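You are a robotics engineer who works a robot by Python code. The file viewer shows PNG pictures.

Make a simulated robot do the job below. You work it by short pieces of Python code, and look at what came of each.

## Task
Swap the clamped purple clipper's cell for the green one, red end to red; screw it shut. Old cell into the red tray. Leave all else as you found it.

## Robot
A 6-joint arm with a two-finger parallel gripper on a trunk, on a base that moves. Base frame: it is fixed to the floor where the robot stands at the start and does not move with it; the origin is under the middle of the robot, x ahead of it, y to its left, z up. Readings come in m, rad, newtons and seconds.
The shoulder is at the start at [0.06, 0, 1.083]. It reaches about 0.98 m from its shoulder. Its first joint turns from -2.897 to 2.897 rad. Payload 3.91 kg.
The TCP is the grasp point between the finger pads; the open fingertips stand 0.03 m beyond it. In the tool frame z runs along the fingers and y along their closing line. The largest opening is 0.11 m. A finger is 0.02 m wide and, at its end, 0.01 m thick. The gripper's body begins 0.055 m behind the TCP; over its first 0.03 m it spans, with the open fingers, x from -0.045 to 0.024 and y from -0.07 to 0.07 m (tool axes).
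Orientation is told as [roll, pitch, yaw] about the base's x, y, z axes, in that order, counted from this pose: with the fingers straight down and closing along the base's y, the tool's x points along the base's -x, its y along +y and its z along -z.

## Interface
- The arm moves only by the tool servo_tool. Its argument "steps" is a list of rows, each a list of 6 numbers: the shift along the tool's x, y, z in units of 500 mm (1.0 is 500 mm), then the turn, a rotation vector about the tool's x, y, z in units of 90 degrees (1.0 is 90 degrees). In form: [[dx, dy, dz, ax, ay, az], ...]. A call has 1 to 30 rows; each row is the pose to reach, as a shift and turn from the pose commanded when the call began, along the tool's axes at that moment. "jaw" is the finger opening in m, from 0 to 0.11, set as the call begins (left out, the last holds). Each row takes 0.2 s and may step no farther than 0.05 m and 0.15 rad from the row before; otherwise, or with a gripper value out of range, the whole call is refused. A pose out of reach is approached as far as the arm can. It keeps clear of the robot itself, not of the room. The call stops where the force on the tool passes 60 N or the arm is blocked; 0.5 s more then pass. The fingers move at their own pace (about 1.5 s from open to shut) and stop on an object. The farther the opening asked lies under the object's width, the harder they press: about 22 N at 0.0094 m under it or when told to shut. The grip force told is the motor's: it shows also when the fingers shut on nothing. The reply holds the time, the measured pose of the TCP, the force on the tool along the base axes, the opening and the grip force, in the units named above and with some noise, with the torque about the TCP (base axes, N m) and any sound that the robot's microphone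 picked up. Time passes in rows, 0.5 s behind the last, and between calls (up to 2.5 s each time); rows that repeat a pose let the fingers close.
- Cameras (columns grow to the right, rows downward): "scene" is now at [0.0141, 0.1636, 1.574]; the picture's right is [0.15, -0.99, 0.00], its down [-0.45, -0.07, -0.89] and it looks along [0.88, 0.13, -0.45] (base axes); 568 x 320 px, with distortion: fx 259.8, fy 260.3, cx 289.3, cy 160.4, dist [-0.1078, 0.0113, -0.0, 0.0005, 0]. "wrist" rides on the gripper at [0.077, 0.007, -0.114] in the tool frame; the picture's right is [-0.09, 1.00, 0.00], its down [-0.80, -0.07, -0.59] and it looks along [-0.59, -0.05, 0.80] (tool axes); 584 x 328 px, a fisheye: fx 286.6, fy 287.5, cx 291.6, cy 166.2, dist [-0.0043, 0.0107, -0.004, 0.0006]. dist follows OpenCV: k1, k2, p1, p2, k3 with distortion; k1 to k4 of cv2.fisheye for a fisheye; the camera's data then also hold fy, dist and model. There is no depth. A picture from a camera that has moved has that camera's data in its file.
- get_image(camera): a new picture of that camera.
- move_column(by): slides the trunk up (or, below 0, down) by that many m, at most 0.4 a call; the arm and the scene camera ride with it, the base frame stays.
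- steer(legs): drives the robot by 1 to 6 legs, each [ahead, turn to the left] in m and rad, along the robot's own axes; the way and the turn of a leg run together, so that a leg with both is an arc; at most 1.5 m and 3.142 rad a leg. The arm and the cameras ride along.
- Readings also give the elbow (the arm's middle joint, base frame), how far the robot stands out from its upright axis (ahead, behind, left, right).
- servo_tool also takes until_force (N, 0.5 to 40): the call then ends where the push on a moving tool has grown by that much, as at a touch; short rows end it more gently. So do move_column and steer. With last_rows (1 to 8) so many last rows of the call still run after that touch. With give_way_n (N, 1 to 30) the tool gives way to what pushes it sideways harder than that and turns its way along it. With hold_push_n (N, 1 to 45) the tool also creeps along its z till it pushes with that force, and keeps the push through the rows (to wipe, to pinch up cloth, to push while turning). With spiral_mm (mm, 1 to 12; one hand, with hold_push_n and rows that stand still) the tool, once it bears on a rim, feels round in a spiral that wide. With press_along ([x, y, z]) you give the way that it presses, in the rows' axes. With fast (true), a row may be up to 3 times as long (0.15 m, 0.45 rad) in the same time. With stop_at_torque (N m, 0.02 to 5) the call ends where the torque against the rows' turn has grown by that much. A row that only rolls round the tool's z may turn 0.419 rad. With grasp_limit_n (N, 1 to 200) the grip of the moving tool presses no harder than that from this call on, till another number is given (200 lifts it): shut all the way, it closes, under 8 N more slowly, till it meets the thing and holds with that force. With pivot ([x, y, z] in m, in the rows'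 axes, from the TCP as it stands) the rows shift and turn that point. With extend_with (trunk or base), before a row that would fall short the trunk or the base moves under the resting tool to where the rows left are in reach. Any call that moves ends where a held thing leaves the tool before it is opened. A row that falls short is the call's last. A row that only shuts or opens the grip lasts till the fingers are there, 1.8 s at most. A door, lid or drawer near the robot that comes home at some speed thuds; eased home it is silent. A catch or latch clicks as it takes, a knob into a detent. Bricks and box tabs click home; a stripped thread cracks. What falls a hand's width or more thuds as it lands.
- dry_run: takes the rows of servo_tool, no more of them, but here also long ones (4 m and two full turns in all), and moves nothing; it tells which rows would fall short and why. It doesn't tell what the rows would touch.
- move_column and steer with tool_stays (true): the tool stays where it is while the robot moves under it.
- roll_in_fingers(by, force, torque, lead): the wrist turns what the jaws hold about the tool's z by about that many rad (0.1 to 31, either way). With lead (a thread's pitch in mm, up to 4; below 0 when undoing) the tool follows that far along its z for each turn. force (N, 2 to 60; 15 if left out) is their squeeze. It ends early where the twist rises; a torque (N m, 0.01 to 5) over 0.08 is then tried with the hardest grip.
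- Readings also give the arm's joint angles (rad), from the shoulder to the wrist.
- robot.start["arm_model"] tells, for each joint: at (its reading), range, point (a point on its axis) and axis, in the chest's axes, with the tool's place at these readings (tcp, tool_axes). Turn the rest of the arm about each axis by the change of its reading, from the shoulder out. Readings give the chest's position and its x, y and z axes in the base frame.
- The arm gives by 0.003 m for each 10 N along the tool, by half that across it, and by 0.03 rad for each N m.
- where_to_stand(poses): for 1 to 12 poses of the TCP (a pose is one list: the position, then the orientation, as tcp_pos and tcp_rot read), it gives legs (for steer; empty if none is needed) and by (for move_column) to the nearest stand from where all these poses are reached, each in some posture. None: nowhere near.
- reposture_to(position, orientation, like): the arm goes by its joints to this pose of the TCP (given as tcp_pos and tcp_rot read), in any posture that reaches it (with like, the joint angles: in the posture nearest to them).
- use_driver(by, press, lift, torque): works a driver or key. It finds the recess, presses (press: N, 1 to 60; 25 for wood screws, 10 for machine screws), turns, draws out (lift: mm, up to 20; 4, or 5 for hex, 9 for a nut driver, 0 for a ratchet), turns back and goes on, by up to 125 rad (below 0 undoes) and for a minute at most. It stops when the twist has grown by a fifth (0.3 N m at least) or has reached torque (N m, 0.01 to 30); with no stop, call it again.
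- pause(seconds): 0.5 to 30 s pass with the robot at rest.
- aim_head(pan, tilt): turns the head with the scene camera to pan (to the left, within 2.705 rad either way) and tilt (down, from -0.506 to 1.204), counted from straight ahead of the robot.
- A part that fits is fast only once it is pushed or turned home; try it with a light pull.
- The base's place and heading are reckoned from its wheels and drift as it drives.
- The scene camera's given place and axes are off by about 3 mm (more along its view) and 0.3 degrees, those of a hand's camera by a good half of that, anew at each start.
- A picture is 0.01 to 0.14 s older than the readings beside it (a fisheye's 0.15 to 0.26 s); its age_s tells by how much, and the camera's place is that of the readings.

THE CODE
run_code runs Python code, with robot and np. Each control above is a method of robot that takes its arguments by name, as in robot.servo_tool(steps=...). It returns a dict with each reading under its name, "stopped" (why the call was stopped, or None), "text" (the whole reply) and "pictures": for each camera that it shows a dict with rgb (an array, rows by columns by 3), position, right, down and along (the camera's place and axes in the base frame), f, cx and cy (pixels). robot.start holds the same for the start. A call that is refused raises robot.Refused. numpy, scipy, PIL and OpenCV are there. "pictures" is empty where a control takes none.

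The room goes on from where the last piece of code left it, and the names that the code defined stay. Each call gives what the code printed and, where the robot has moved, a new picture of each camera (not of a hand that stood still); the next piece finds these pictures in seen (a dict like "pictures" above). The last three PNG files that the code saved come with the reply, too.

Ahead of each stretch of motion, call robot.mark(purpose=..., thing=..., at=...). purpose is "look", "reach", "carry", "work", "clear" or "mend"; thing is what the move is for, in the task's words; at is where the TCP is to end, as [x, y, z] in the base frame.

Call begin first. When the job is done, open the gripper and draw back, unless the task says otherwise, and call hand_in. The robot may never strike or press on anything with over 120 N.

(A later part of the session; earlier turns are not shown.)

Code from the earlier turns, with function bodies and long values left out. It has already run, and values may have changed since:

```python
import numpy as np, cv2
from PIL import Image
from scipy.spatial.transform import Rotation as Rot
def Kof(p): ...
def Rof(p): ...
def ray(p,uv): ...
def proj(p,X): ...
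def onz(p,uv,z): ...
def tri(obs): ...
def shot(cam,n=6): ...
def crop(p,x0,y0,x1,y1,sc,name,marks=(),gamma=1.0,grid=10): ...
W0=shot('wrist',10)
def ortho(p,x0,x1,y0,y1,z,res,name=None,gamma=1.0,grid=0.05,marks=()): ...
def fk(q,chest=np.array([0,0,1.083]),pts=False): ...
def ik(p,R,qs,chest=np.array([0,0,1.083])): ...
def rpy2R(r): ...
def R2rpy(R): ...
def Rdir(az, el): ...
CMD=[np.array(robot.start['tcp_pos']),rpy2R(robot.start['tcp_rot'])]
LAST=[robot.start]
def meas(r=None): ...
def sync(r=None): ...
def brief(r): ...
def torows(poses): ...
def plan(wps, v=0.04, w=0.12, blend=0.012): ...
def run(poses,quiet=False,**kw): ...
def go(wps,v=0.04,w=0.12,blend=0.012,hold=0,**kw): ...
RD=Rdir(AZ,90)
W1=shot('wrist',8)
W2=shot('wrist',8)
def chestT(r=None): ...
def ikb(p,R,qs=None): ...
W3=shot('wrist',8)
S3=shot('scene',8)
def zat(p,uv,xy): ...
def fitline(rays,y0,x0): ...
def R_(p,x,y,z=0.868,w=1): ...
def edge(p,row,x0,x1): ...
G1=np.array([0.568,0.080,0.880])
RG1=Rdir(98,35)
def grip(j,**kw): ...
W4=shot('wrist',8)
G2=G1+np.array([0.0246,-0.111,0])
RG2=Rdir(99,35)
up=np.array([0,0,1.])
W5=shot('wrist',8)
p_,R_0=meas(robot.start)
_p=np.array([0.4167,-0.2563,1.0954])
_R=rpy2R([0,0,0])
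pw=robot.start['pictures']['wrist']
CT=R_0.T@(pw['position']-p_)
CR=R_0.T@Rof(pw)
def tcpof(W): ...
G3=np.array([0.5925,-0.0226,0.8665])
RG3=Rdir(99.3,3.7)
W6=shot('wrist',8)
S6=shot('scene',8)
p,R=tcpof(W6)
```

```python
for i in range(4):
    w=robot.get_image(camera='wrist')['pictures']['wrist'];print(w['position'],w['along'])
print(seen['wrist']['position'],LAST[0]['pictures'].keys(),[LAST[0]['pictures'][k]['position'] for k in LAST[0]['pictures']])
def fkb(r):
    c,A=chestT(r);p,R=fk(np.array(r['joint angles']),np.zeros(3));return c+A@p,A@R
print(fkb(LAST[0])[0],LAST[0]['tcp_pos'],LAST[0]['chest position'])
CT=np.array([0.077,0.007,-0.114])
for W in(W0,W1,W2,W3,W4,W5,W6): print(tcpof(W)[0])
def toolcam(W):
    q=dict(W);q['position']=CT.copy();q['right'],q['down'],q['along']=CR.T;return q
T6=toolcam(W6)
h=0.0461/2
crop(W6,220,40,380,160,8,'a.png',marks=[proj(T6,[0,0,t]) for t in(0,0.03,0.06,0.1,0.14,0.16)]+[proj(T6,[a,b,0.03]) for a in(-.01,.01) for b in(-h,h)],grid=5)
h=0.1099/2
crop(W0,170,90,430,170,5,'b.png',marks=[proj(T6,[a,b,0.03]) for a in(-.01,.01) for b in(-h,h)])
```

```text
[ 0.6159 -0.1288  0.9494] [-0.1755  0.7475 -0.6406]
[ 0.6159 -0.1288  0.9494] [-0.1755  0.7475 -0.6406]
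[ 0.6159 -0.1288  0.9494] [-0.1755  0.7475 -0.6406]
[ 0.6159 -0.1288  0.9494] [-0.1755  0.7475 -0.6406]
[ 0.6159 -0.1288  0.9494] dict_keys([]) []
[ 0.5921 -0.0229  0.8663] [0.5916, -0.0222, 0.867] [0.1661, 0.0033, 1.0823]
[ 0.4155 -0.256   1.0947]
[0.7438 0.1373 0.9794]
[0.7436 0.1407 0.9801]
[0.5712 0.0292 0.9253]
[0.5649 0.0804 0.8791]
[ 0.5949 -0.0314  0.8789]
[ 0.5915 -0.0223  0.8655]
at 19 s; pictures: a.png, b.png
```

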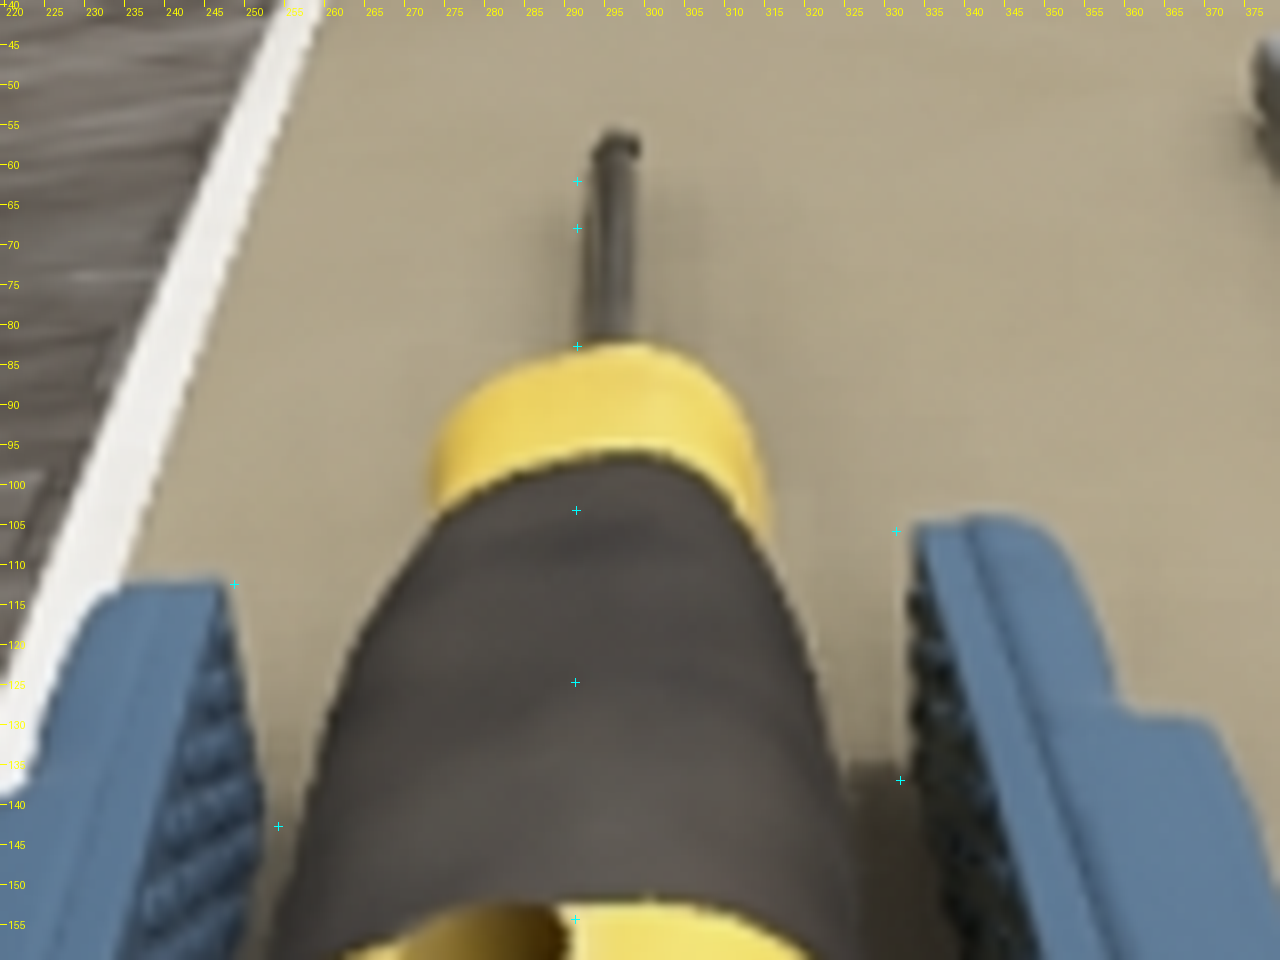

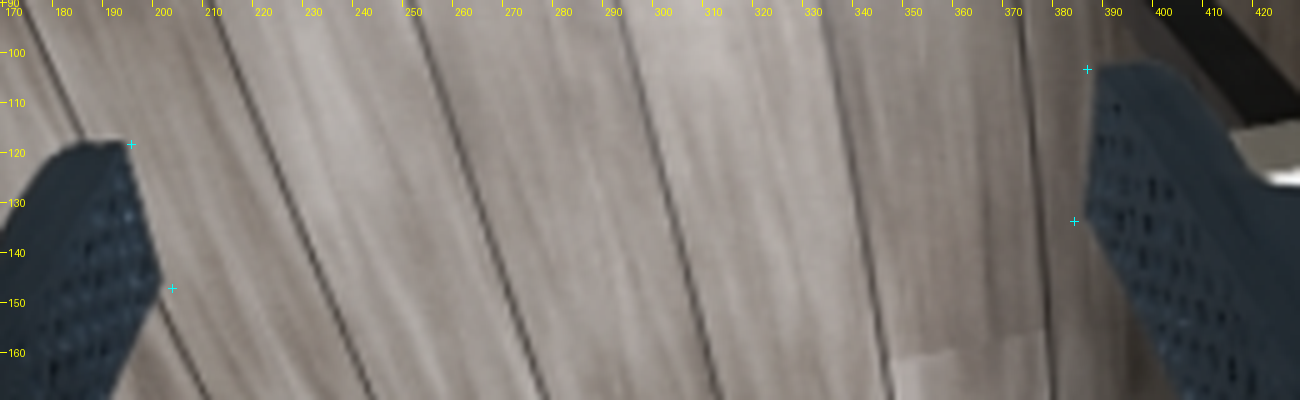

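```python
G3=np.array([0.5922,-0.0226,0.8675]);RG3=Rdir(98.2,2.9)
robot.mark(purpose='reach',thing='screwdriver',at=list(G3))
r=run([(G3,RG3)])
r=grip(0.0,grasp_limit_n=200)
W7=shot('wrist',8);S7=shot('scene',8)
p,R=tcpof(W7);print(p,R[:,2])
T=toolcam(W7)
crop(W7,220,40,380,200,7,'a.png',marks=[proj(T,[0,0,t]) for t in(0,0.03,0.06,0.1,0.14,0.163)],grid=5)
crop(S7,290,160,410,230,10,'b.png',marks=[proj(S7,p+R[:,2]*t) for t in(0,0.03,0.06,0.1,0.14,0.163)])
```

```text
t 19.6 stop None pos [0.5914, -0.0217, 0.867] rot [0.004, 1.518, -1.42] F [0.4, 0.0, 0.6] T [0.02, -0.02, -0.02] open 0.0461 grip 0.1 q [0.702, 1.08, 0.0, 1.915, 0.885, 1.611, 0.113] chest 1.0822
    ["joints allow a turn about the tool's z of: [2.793, -2.967]"]
t 20.3 stop None pos [0.5917, -0.0217, 0.8671] rot [0.009, 1.526, -1.424] F [0.3, -0.2, -0.2] T [-0.06, -0.02, 0.01] open 0.0332 grip 21.9 q [0.702, 1.084, 0.0, 1.913, 0.887, 1.618, 0.112] chest 1.0822
    ['mean force: [-0.04, 0.24, 0.04]', "joints allow a turn about the tool's z of: [2.793, -2.967]"]
[ 0.5937 -0.0215  0.8663] [-0.14    0.9891 -0.0457]
at 20 s; pictures: scene, wrist, a.png, b.png
```

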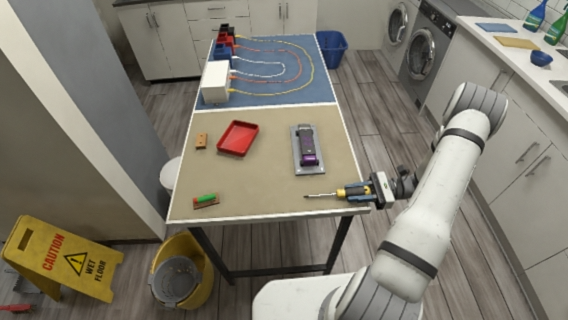

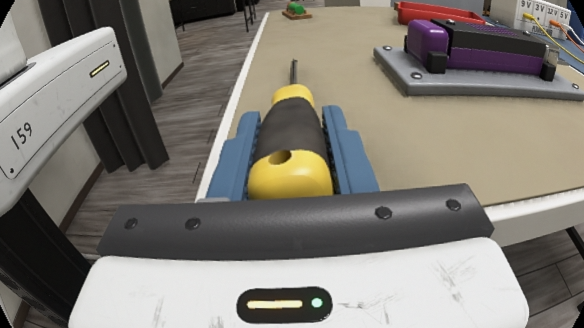

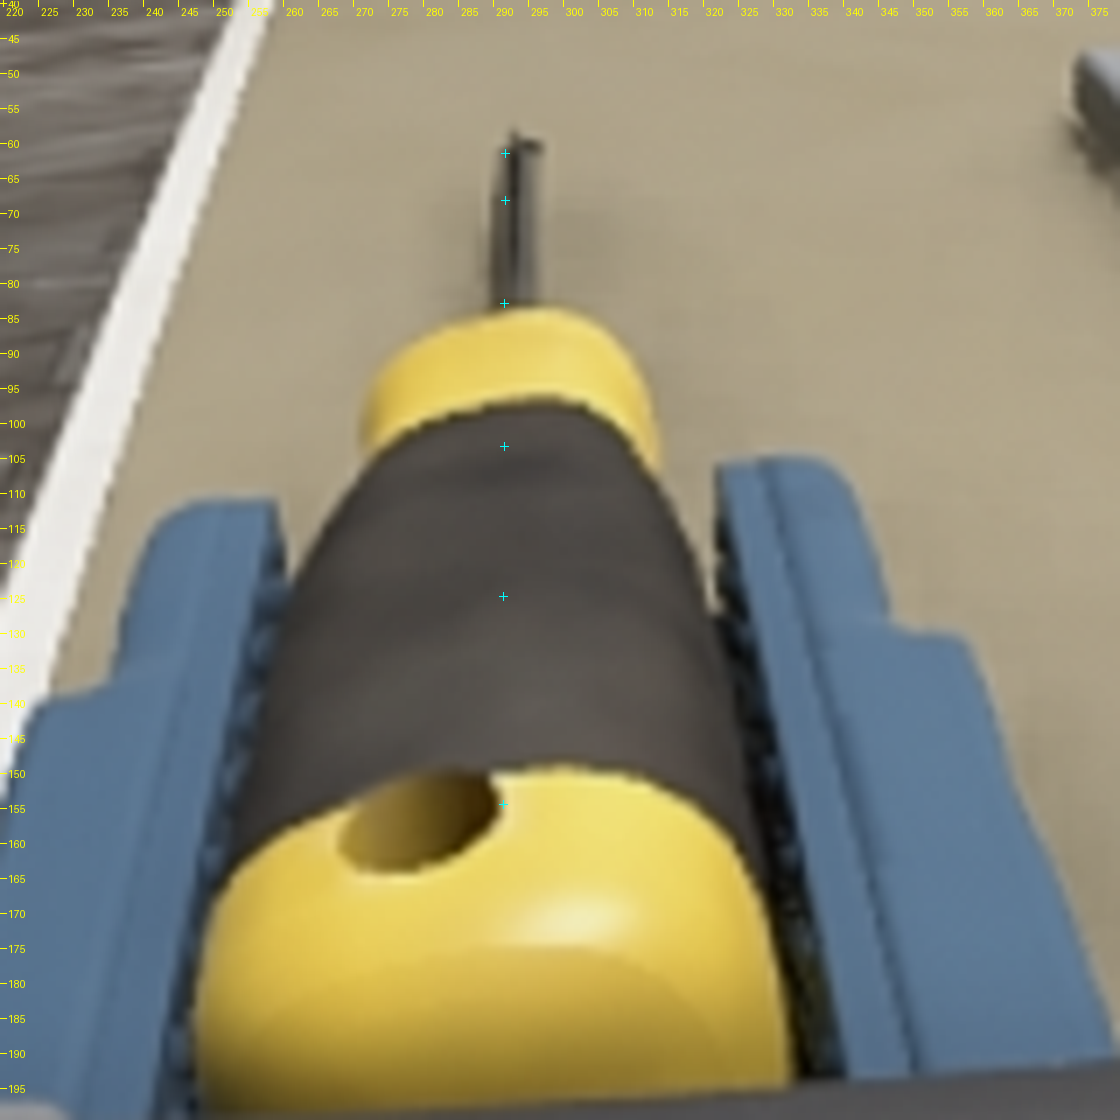

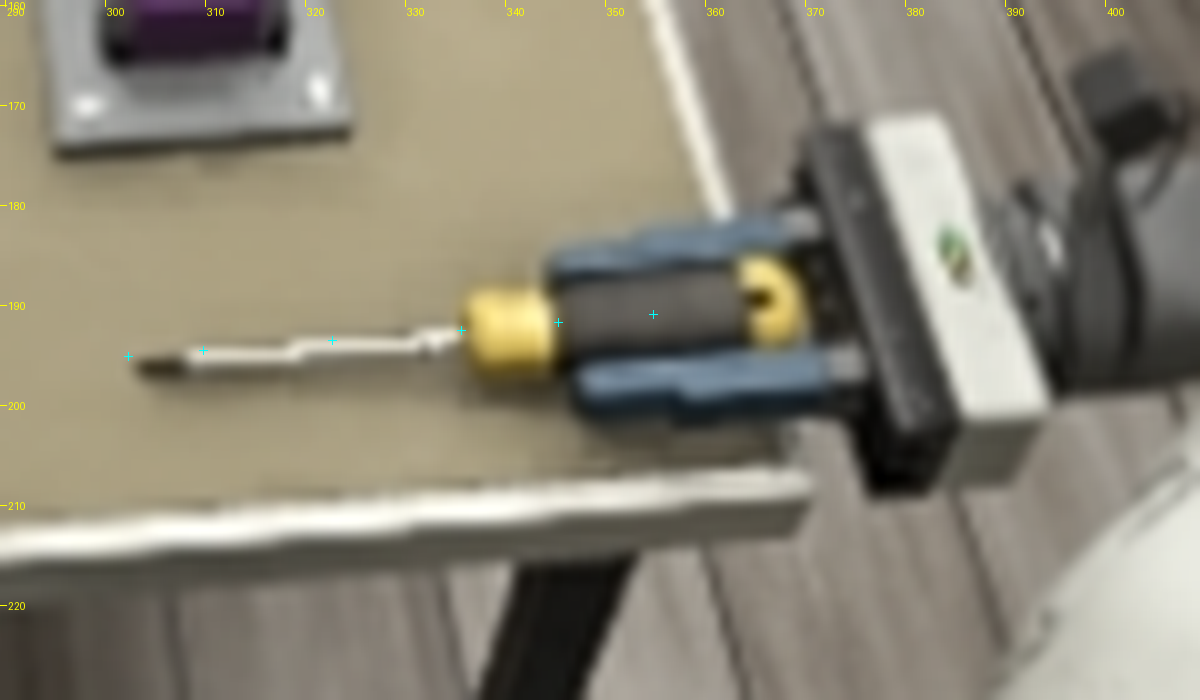

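```python
LT=0.162
def tipw(tip,R): return (np.array(tip)-R[:,2]*LT,R)
s1=np.array([0.7165,0.1288,0.904]);s2=np.array([0.8168,0.1447,0.904])
wp=[(G3+0.05*up,Rdir(98.2,7)),tipw([0.62,0.13,0.945],Rdir(99,40)),tipw([0.685,0.13,0.945],Rdir(99,70)),tipw(s1+0.016*up,RD)]
robot.mark(purpose='carry',thing='screwdriver',at=list(wp[-1][0]))
r=go(wp,v=0.035,w=0.11,blend=0.02)
W8=shot('wrist',8);S8=shot('scene',8)
p,R=tcpof(W8);print(p,R[:,2],fkb(r)[0],CMD[0])
T=toolcam(W8)
crop(W8,255,20,405,110,9,'a.png',marks=[proj(T,[0,0,LT]),proj(W8,s1),proj(W8,s2)],grid=5,gamma=0.7)
crop(S8,280,80,340,170,12,'b.png',marks=[proj(S8,p+R[:,2]*t) for t in(0,0.03,0.06,0.1,0.14,0.162)]+[proj(S8,s1),proj(S8,s2)],gamma=0.7)
```

```text
t 24.2 stop None pos [0.716, 0.1276, 1.0824] rot [0.002, -0.003, -1.407] F [-0.7, -0.8, -1.0] T [0.02, 0.01, -0.02] open 0.0332 grip 22.3 q [-0.07, 0.335, 0.0, 1.782, -0.002, 1.025, 1.637] chest 1.0822
    ["joints allow a turn about the tool's z of: [1.222, -4.538]"]
[0.7132 0.1294 1.0821] [ 0.0018 -0.0015 -1.    ] [0.715  0.1274 1.0828] [0.7165 0.1288 1.082 ]
at 24 s; pictures: scene, wrist, a.png, b.png
```

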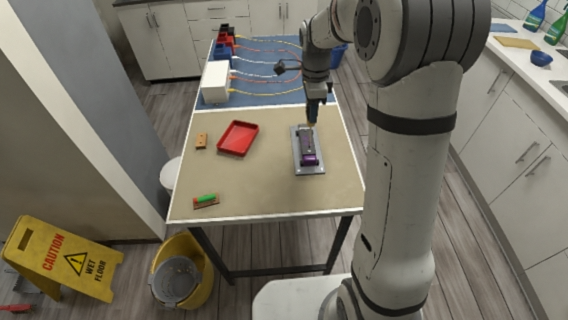

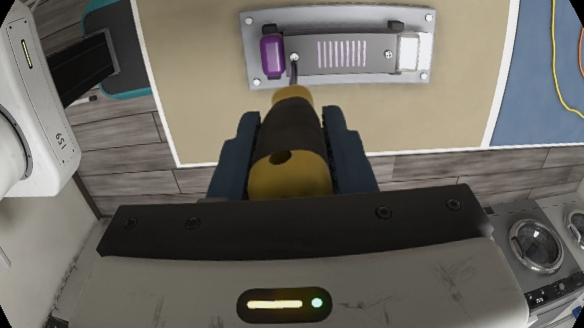

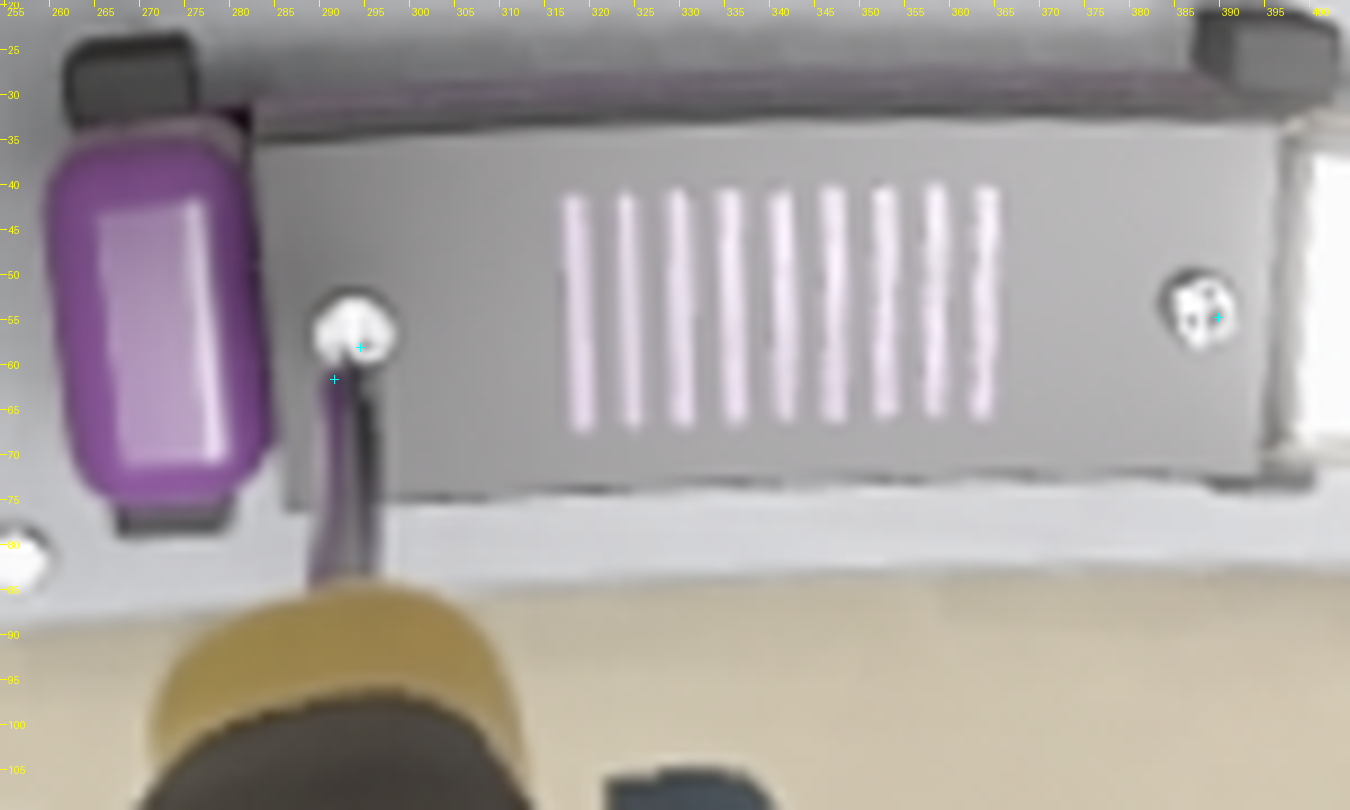

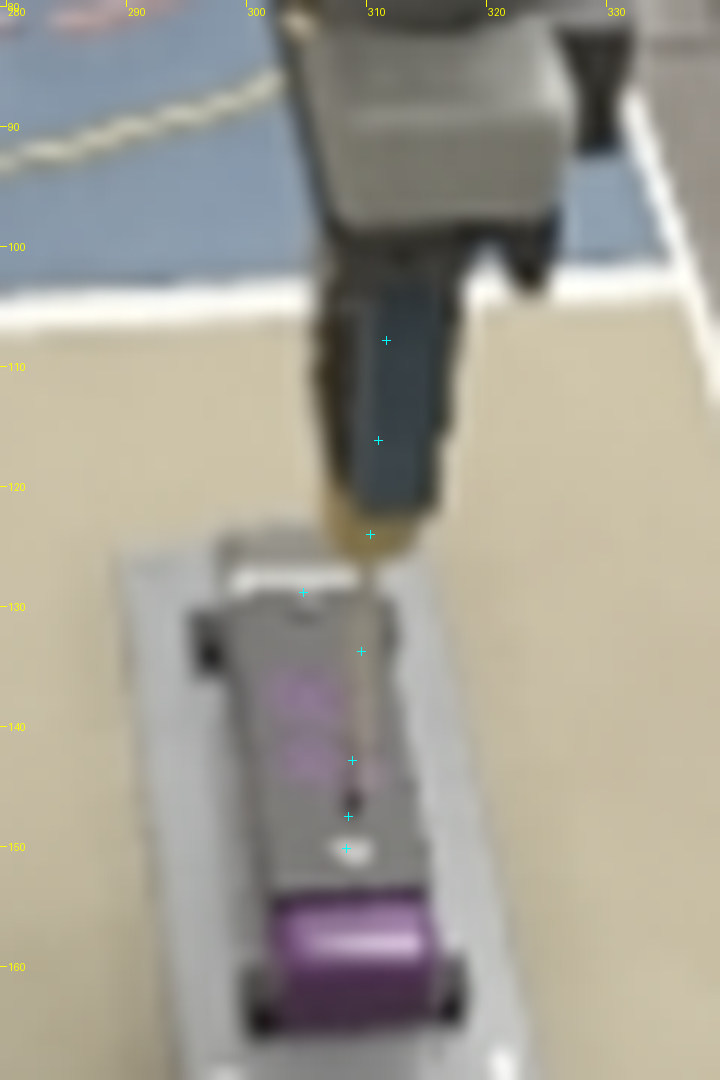

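```python
A1=CMD[0]+RD[:,1]*0.001-0.010*up
robot.mark(purpose='work',thing='near cover screw',at=list(A1))
r=go([(A1,RD)],v=0.01)
W9=shot('wrist',6)
crop(W9,270,35,320,85,16,'a.png',grid=5,gamma=0.8)
r=robot.use_driver(by=-25,press=10,lift=4);LAST[0]=r;sync(r);print(r['text'])
W10=shot('wrist',6);S10=shot('scene',6)
crop(W10,270,35,320,85,16,'b.png',grid=5,gamma=0.8)
crop(S10,280,80,340,170,12,'c.png',gamma=0.7)
```

```text
t 25.1 stop None pos [0.7178, 0.1284, 1.0719] rot [0.002, -0.001, -1.407] F [-0.1, 0.1, -0.5] T [-0.01, 0.03, -0.01] open 0.0332 grip 22.4 q [-0.068, 0.351, 0.0, 1.791, 0.0, 0.998, 1.635] chest 1.0823
    ["joints allow a turn about the tool's z of: [1.222, -4.538]"]
clock: 84.3
tcp_pos: [0.7184, 0.1278, 1.0735]
tcp_rot: [-0.003, 0.002, 2.597]
ft_force: [1.0, 0.0, -0.9]
torque: [-0.02, -0.02, 0.0]
opening: 0.0331
grip_force: 22.0
joint angles: [-0.068, 0.349, 0.0, 1.789, 0.0, 0.998, -2.372]
elbow: [0.3948, 0.054, 1.4467]
trunk travel left (down, up): [-0.508, 0.102]
robot x, y, heading: [0.1671, 0.0032, 0.158]
stands out: [0.644, 0.26, 0.263, 0.263]
chest position: [0.1661, 0.0037, 1.0822]
chest axes: [[0.9873, 0.1591, -0.0002], [-0.1591, 0.9873, -0.0002], [0.0002, 0.0002, 1.0]]
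head pan, tilt: [-0.08, 0.88]
turned: -8.779
at 84 s; pictures: scene, wrist, a.png, b.png, c.png
```

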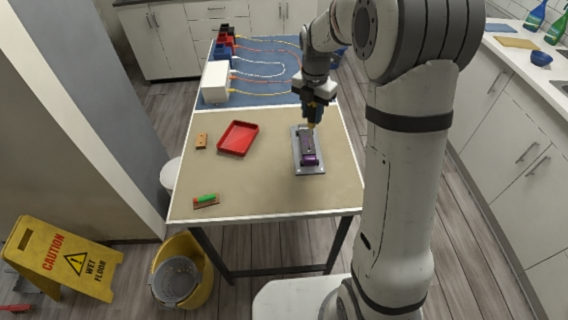

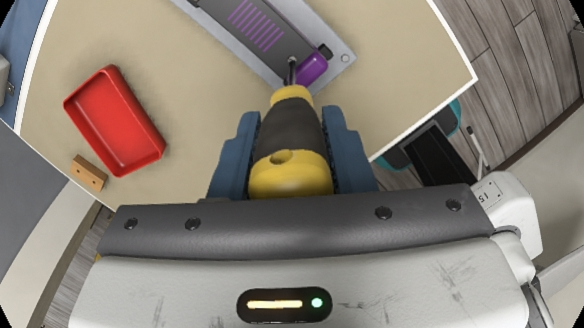

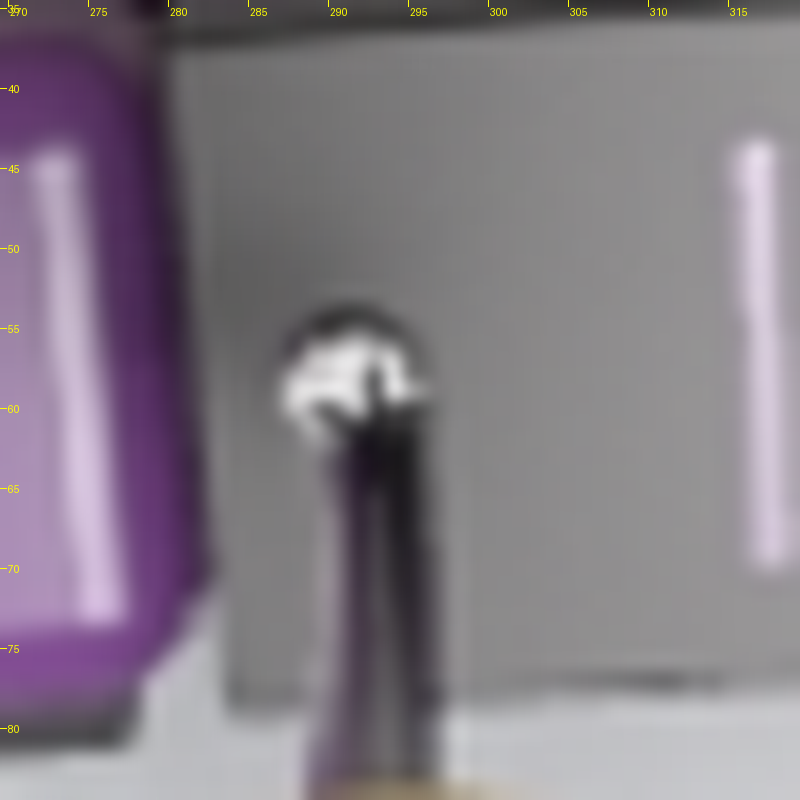

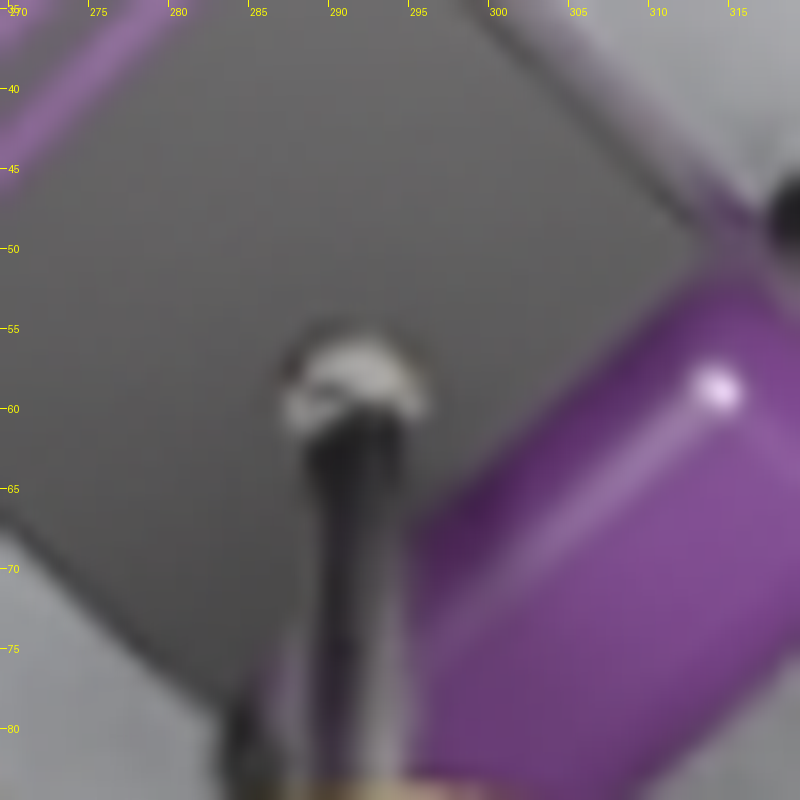

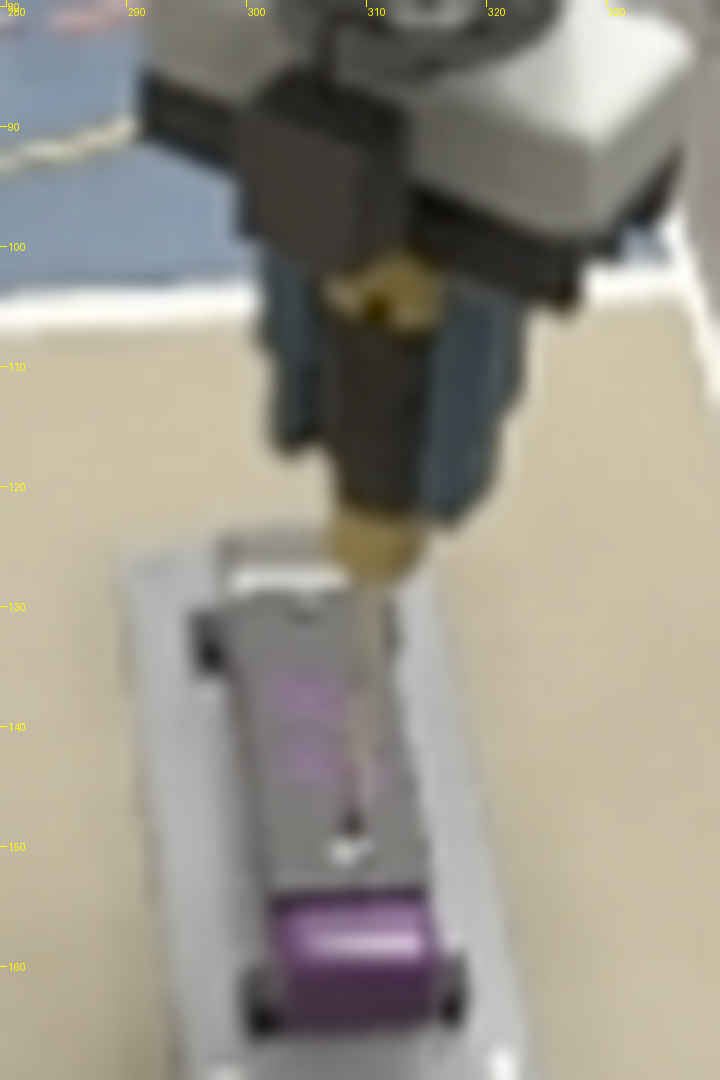

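```python
def drv(**kw):
    r=robot.use_driver(**kw);LAST[0]=r;sync(r);brief(r);print('fk',fkb(r)[0]);return r
def peek():
    W=shot('wrist',8);S=shot('scene',8)
    crop(W,265,30,325,90,14,'a.png',grid=5,gamma=0.8)
    crop(S,290,115,330,165,16,'b.png',gamma=0.7,grid=5)
    return W,S
r=drv(by=-20,press=10,lift=4)
W11,S11=peek()
```

```text
t 134.6 stop None pos [0.7178, 0.1272, 1.0745] rot [-0.001, -0.006, 2.256] F [0.0, -0.3, -0.5] T [0.04, 0.02, 0.01] open 0.0327 grip 21.9 q [-0.065, 0.351, 0.0, 1.785, 0.005, 1.009, -2.035] chest 1.0822
    ['turned: -15.917']
fk [0.7173 0.1265 1.0738]
at 135 s; pictures: scene, wrist, a.png, b.png
```

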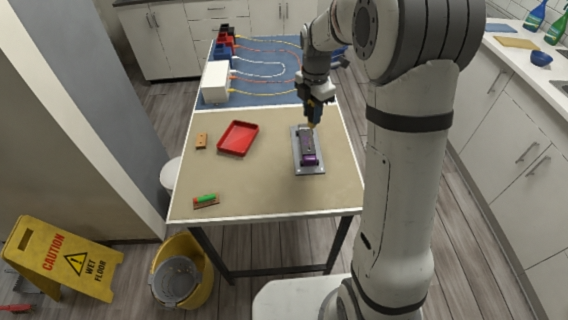

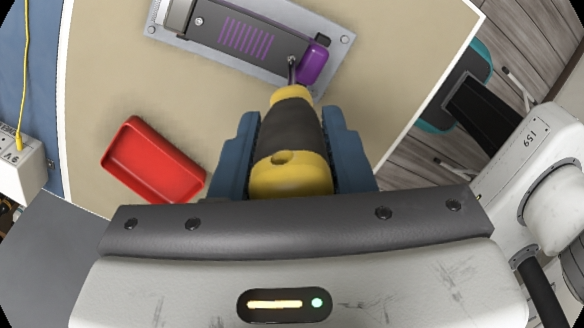

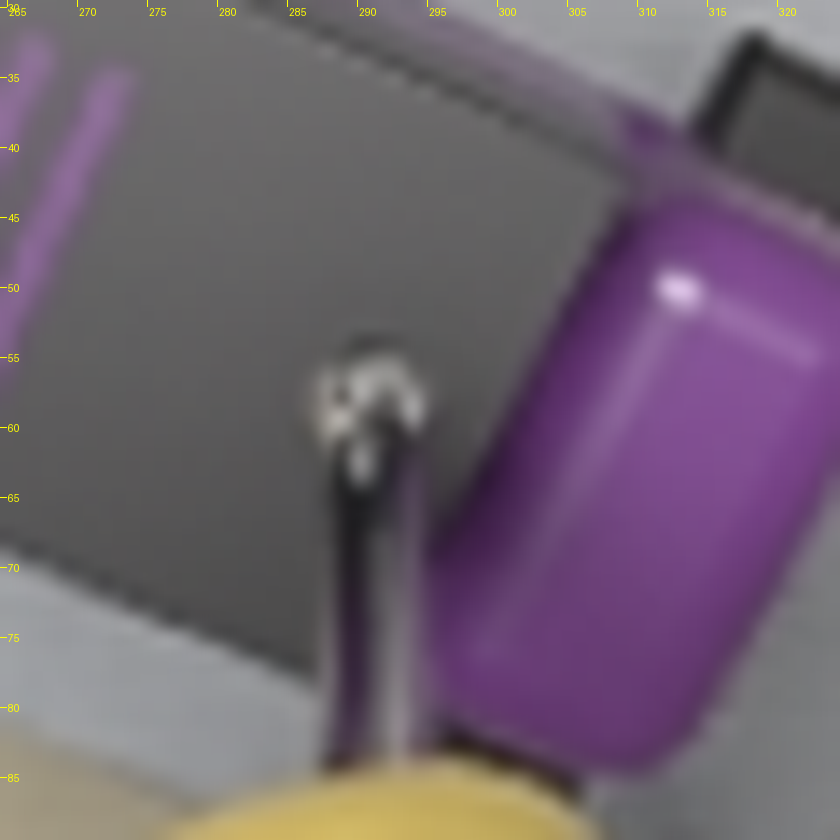

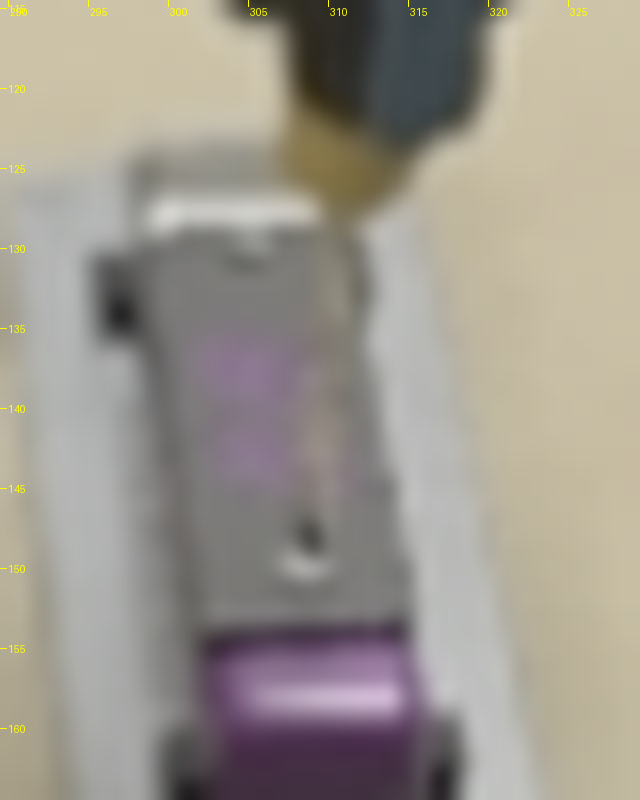

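```python
print({k:v for k,v in r.items() if k not in('text','pictures')})
for q in([-0.068,0.351,0,1.791,0,0.998,1.635],[-0.068,0.349,0,1.789,0,0.998,-2.372],r['joint angles']):
    print(fkb(dict(r,**{'joint angles':q}))[0])
# rectify onto the cover's plane, in the clipper's axes
UX=np.array([np.cos(np.radians(9)),np.sin(np.radians(9)),0]);UY=np.cross(up,UX);CC=np.array([0.7666,0.1368,0.901])
def rect(p,z=0.901,res=0.0002,hx=0.07,hy=0.03,c=CC):
    xs=np.arange(-hx,hx,res);ys=np.arange(hy,-hy,-res);X,Y=np.meshgrid(xs,ys)
    P=c+X.reshape(-1,1)*UX+Y.reshape(-1,1)*UY;P[:,2]=z
    uv=proj(p,P).reshape(X.shape+(2,)).astype(np.float32)
    return np.clip(cv2.remap(p['rgb'].astype(np.float32),uv[...,0],uv[...,1],cv2.INTER_CUBIC),0,255)
def stack(ps,name,**k):
    ims=[]
    for p in ps:
        a=rect(p,**k);a=(255*(a/255)**0.7).astype(np.uint8);a[a.shape[0]//2,::4]=(0,255,255);a[::4,::50]=(255,255,0);ims.append(a)
    Image.fromarray(np.vstack(ims)).save(name)
stack([W2,W8,W10,W11],'a.png')
ims=[np.array(Image.fromarray(np.clip(S['rgb'][142:158,300:318]*1.5,0,255).astype(np.uint8)).resize((360,320),Image.NEAREST)) for S in(S3,S8,S10,S11)]
Image.fromarray(np.hstack(ims)).save('b.png')
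```

```text
{'stopped': None, 'clock': 134.6, 'tcp_pos': [0.7178, 0.1272, 1.0745], 'tcp_rot': [-0.001, -0.006, 2.256], 'ft_force': [0.0, -0.3, -0.5], 'torque': [0.04, 0.02, 0.01], 'opening': 0.0327, 'grip_force': 21.9, 'joint angles': [-0.065, 0.351, 0.0, 1.785, 0.005, 1.009, -2.035], 'elbow': [0.3948, 0.054, 1.4467], 'trunk travel left (down, up)': [-0.508, 0.102], 'robot x, y, heading': [0.1671, 0.0032, 0.158], 'stands out': [0.625, 0.26, 0.263, 0.263], 'chest position': [0.1659, 0.0035, 1.0822], 'chest axes': [[0.9873, 0.1591, 0.0], [-0.1591, 0.9873, 0.0], [0.0, 0.0, 1.0]], 'head pan, tilt': [-0.08, 0.88], 'turned': -15.917}
[0.7171 0.1271 1.0718]
[0.7179 0.1273 1.0735]
[0.7173 0.1265 1.0738]
at 135 s; pictures: a.png, b.png
```

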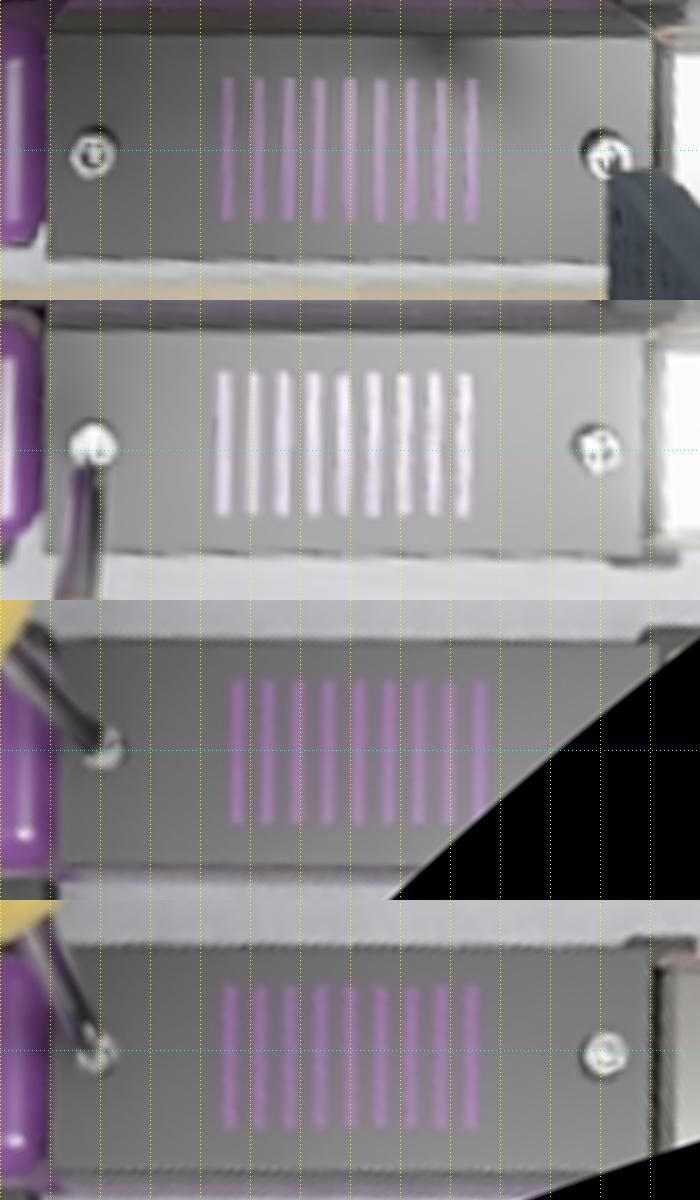

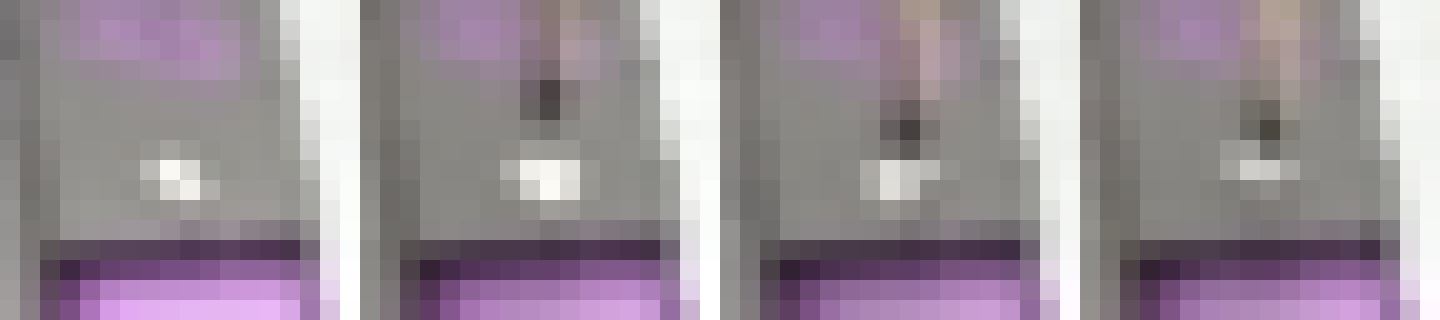

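```python
r=drv(by=-11,press=10,lift=4)
W12,S12=peek()
stack([W8,W10,W11,W12],'b.png')
ims=[np.array(Image.fromarray(np.clip(S['rgb'][142:158,300:318]*1.5,0,255).astype(np.uint8)).resize((360,320),Image.NEAREST)) for S in(S8,S10,S11,S12)]
Image.fromarray(np.hstack(ims)).save('c.png')
```

```text
t 171.4 stop None pos [0.7174, 0.1297, 1.0707] rot [-0.002, -0.002, 0.212] F [0.3, -1.2, -0.5] T [-0.01, -0.01, 0.01] open 0.0327 grip 21.6 q [-0.07, 0.349, 0.0, 1.794, -0.002, 0.993, 0.019] chest 1.0822
    ['turned: -10.978']
fk [0.7172 0.1278 1.0716]
at 171 s; pictures: scene, wrist, a.png, b.png, c.png
```

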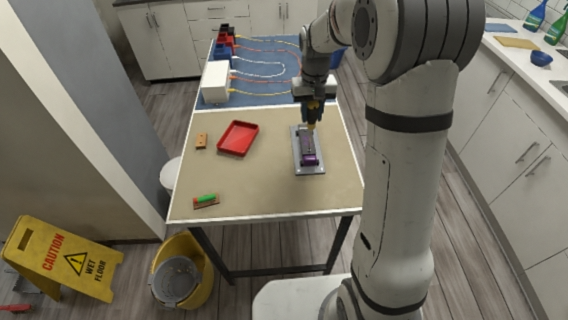

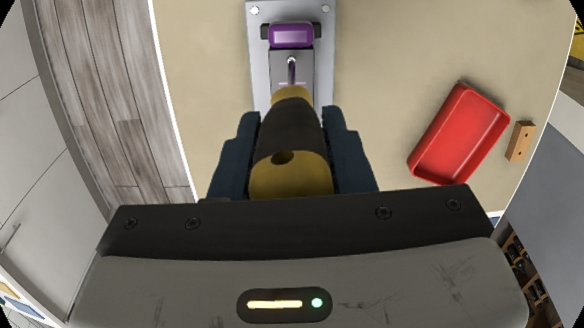

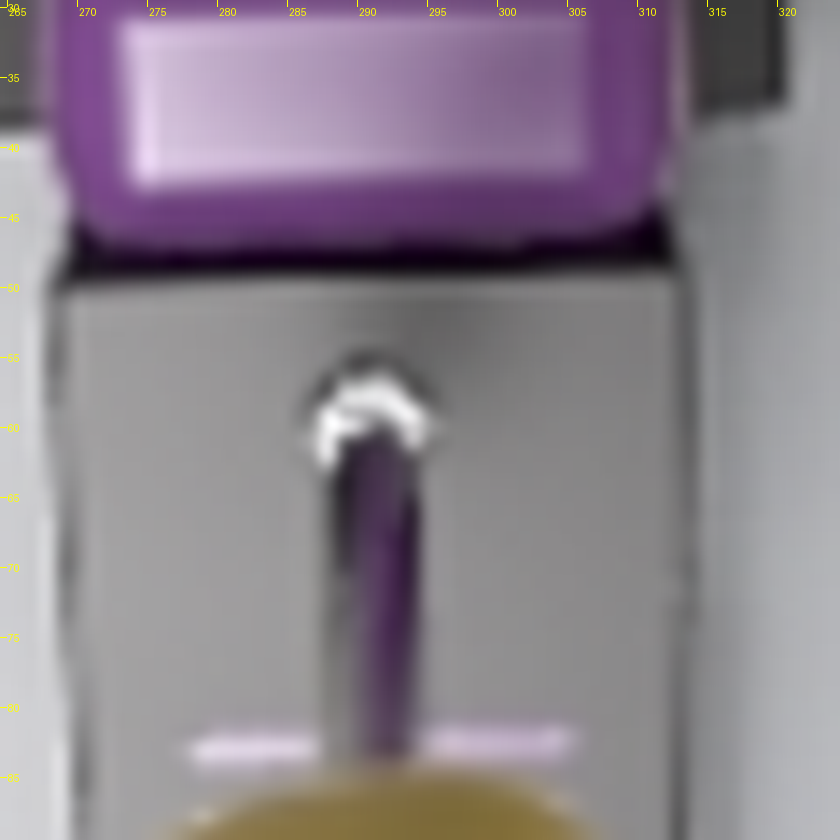

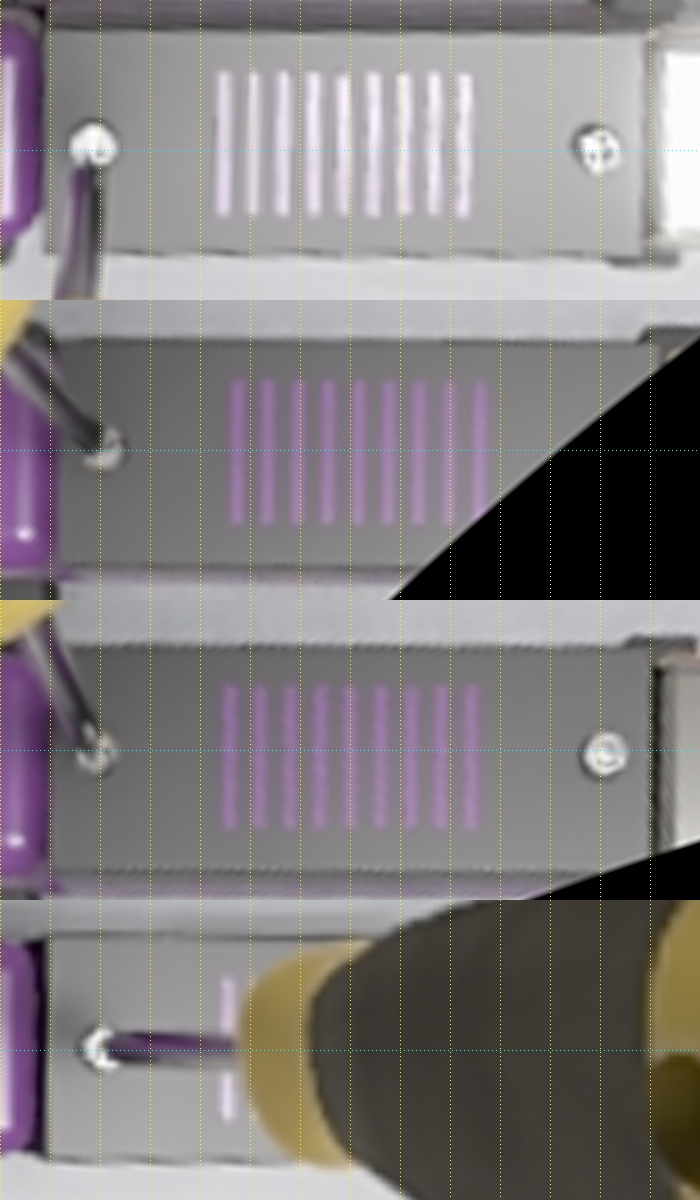

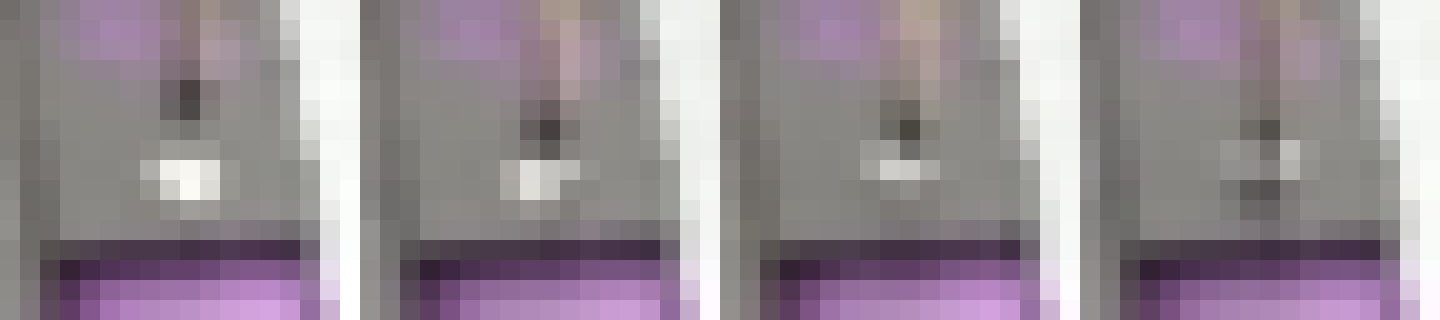

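```python
def holepos(W):
    a=W['rgb'][140:180,260:305];g=(a[...,0]+a[...,1])/2-a[...,2]
    # row of the black/yellow border on the butt, right of the hole
    prof=g[:,36:44].mean(1);d=np.diff(prof);i=np.argmax(d);j=np.arange(i-2,i+3);w=np.clip(d[j],0,None)
    return 140.5+(j*w).sum()/w.sum()
r=drv(by=-11,press=10,lift=4)
W13,S13=peek()
print([round(holepos(W),2) for W in(W7,W8,W9,W10,W11,W12,W13)])
stack([W8,W11,W12,W13],'b.png')
ims=[np.array(Image.fromarray(np.clip(S['rgb'][142:158,300:318]*1.5,0,255).astype(np.uint8)).resize((360,320),Image.NEAREST)) for S in(S8,S11,S12,S13)]
Image.fromarray(np.hstack(ims)).save('c.png')
```

```text
t 187.4 stop it comes no further out pos [0.7182, 0.1265, 1.0758] rot [0.009, 0.0, 0.077] F [-0.4, 0.5, -1.0] T [0.05, -0.01, -0.06] open 0.0327 grip 21.9 q [-0.063, 0.349, 0.0, 1.785, 0.01, 1.007, 0.141] chest 1.0822
    ['turned: -3.229']
fk [0.7178 0.1264 1.0747]
[np.float64(149.43), np.float64(149.52), np.float64(149.49), np.float64(149.22), np.float64(149.84), np.float64(150.13), np.float64(150.13)]
at 187 s; pictures: scene, wrist, a.png, b.png, c.png
```

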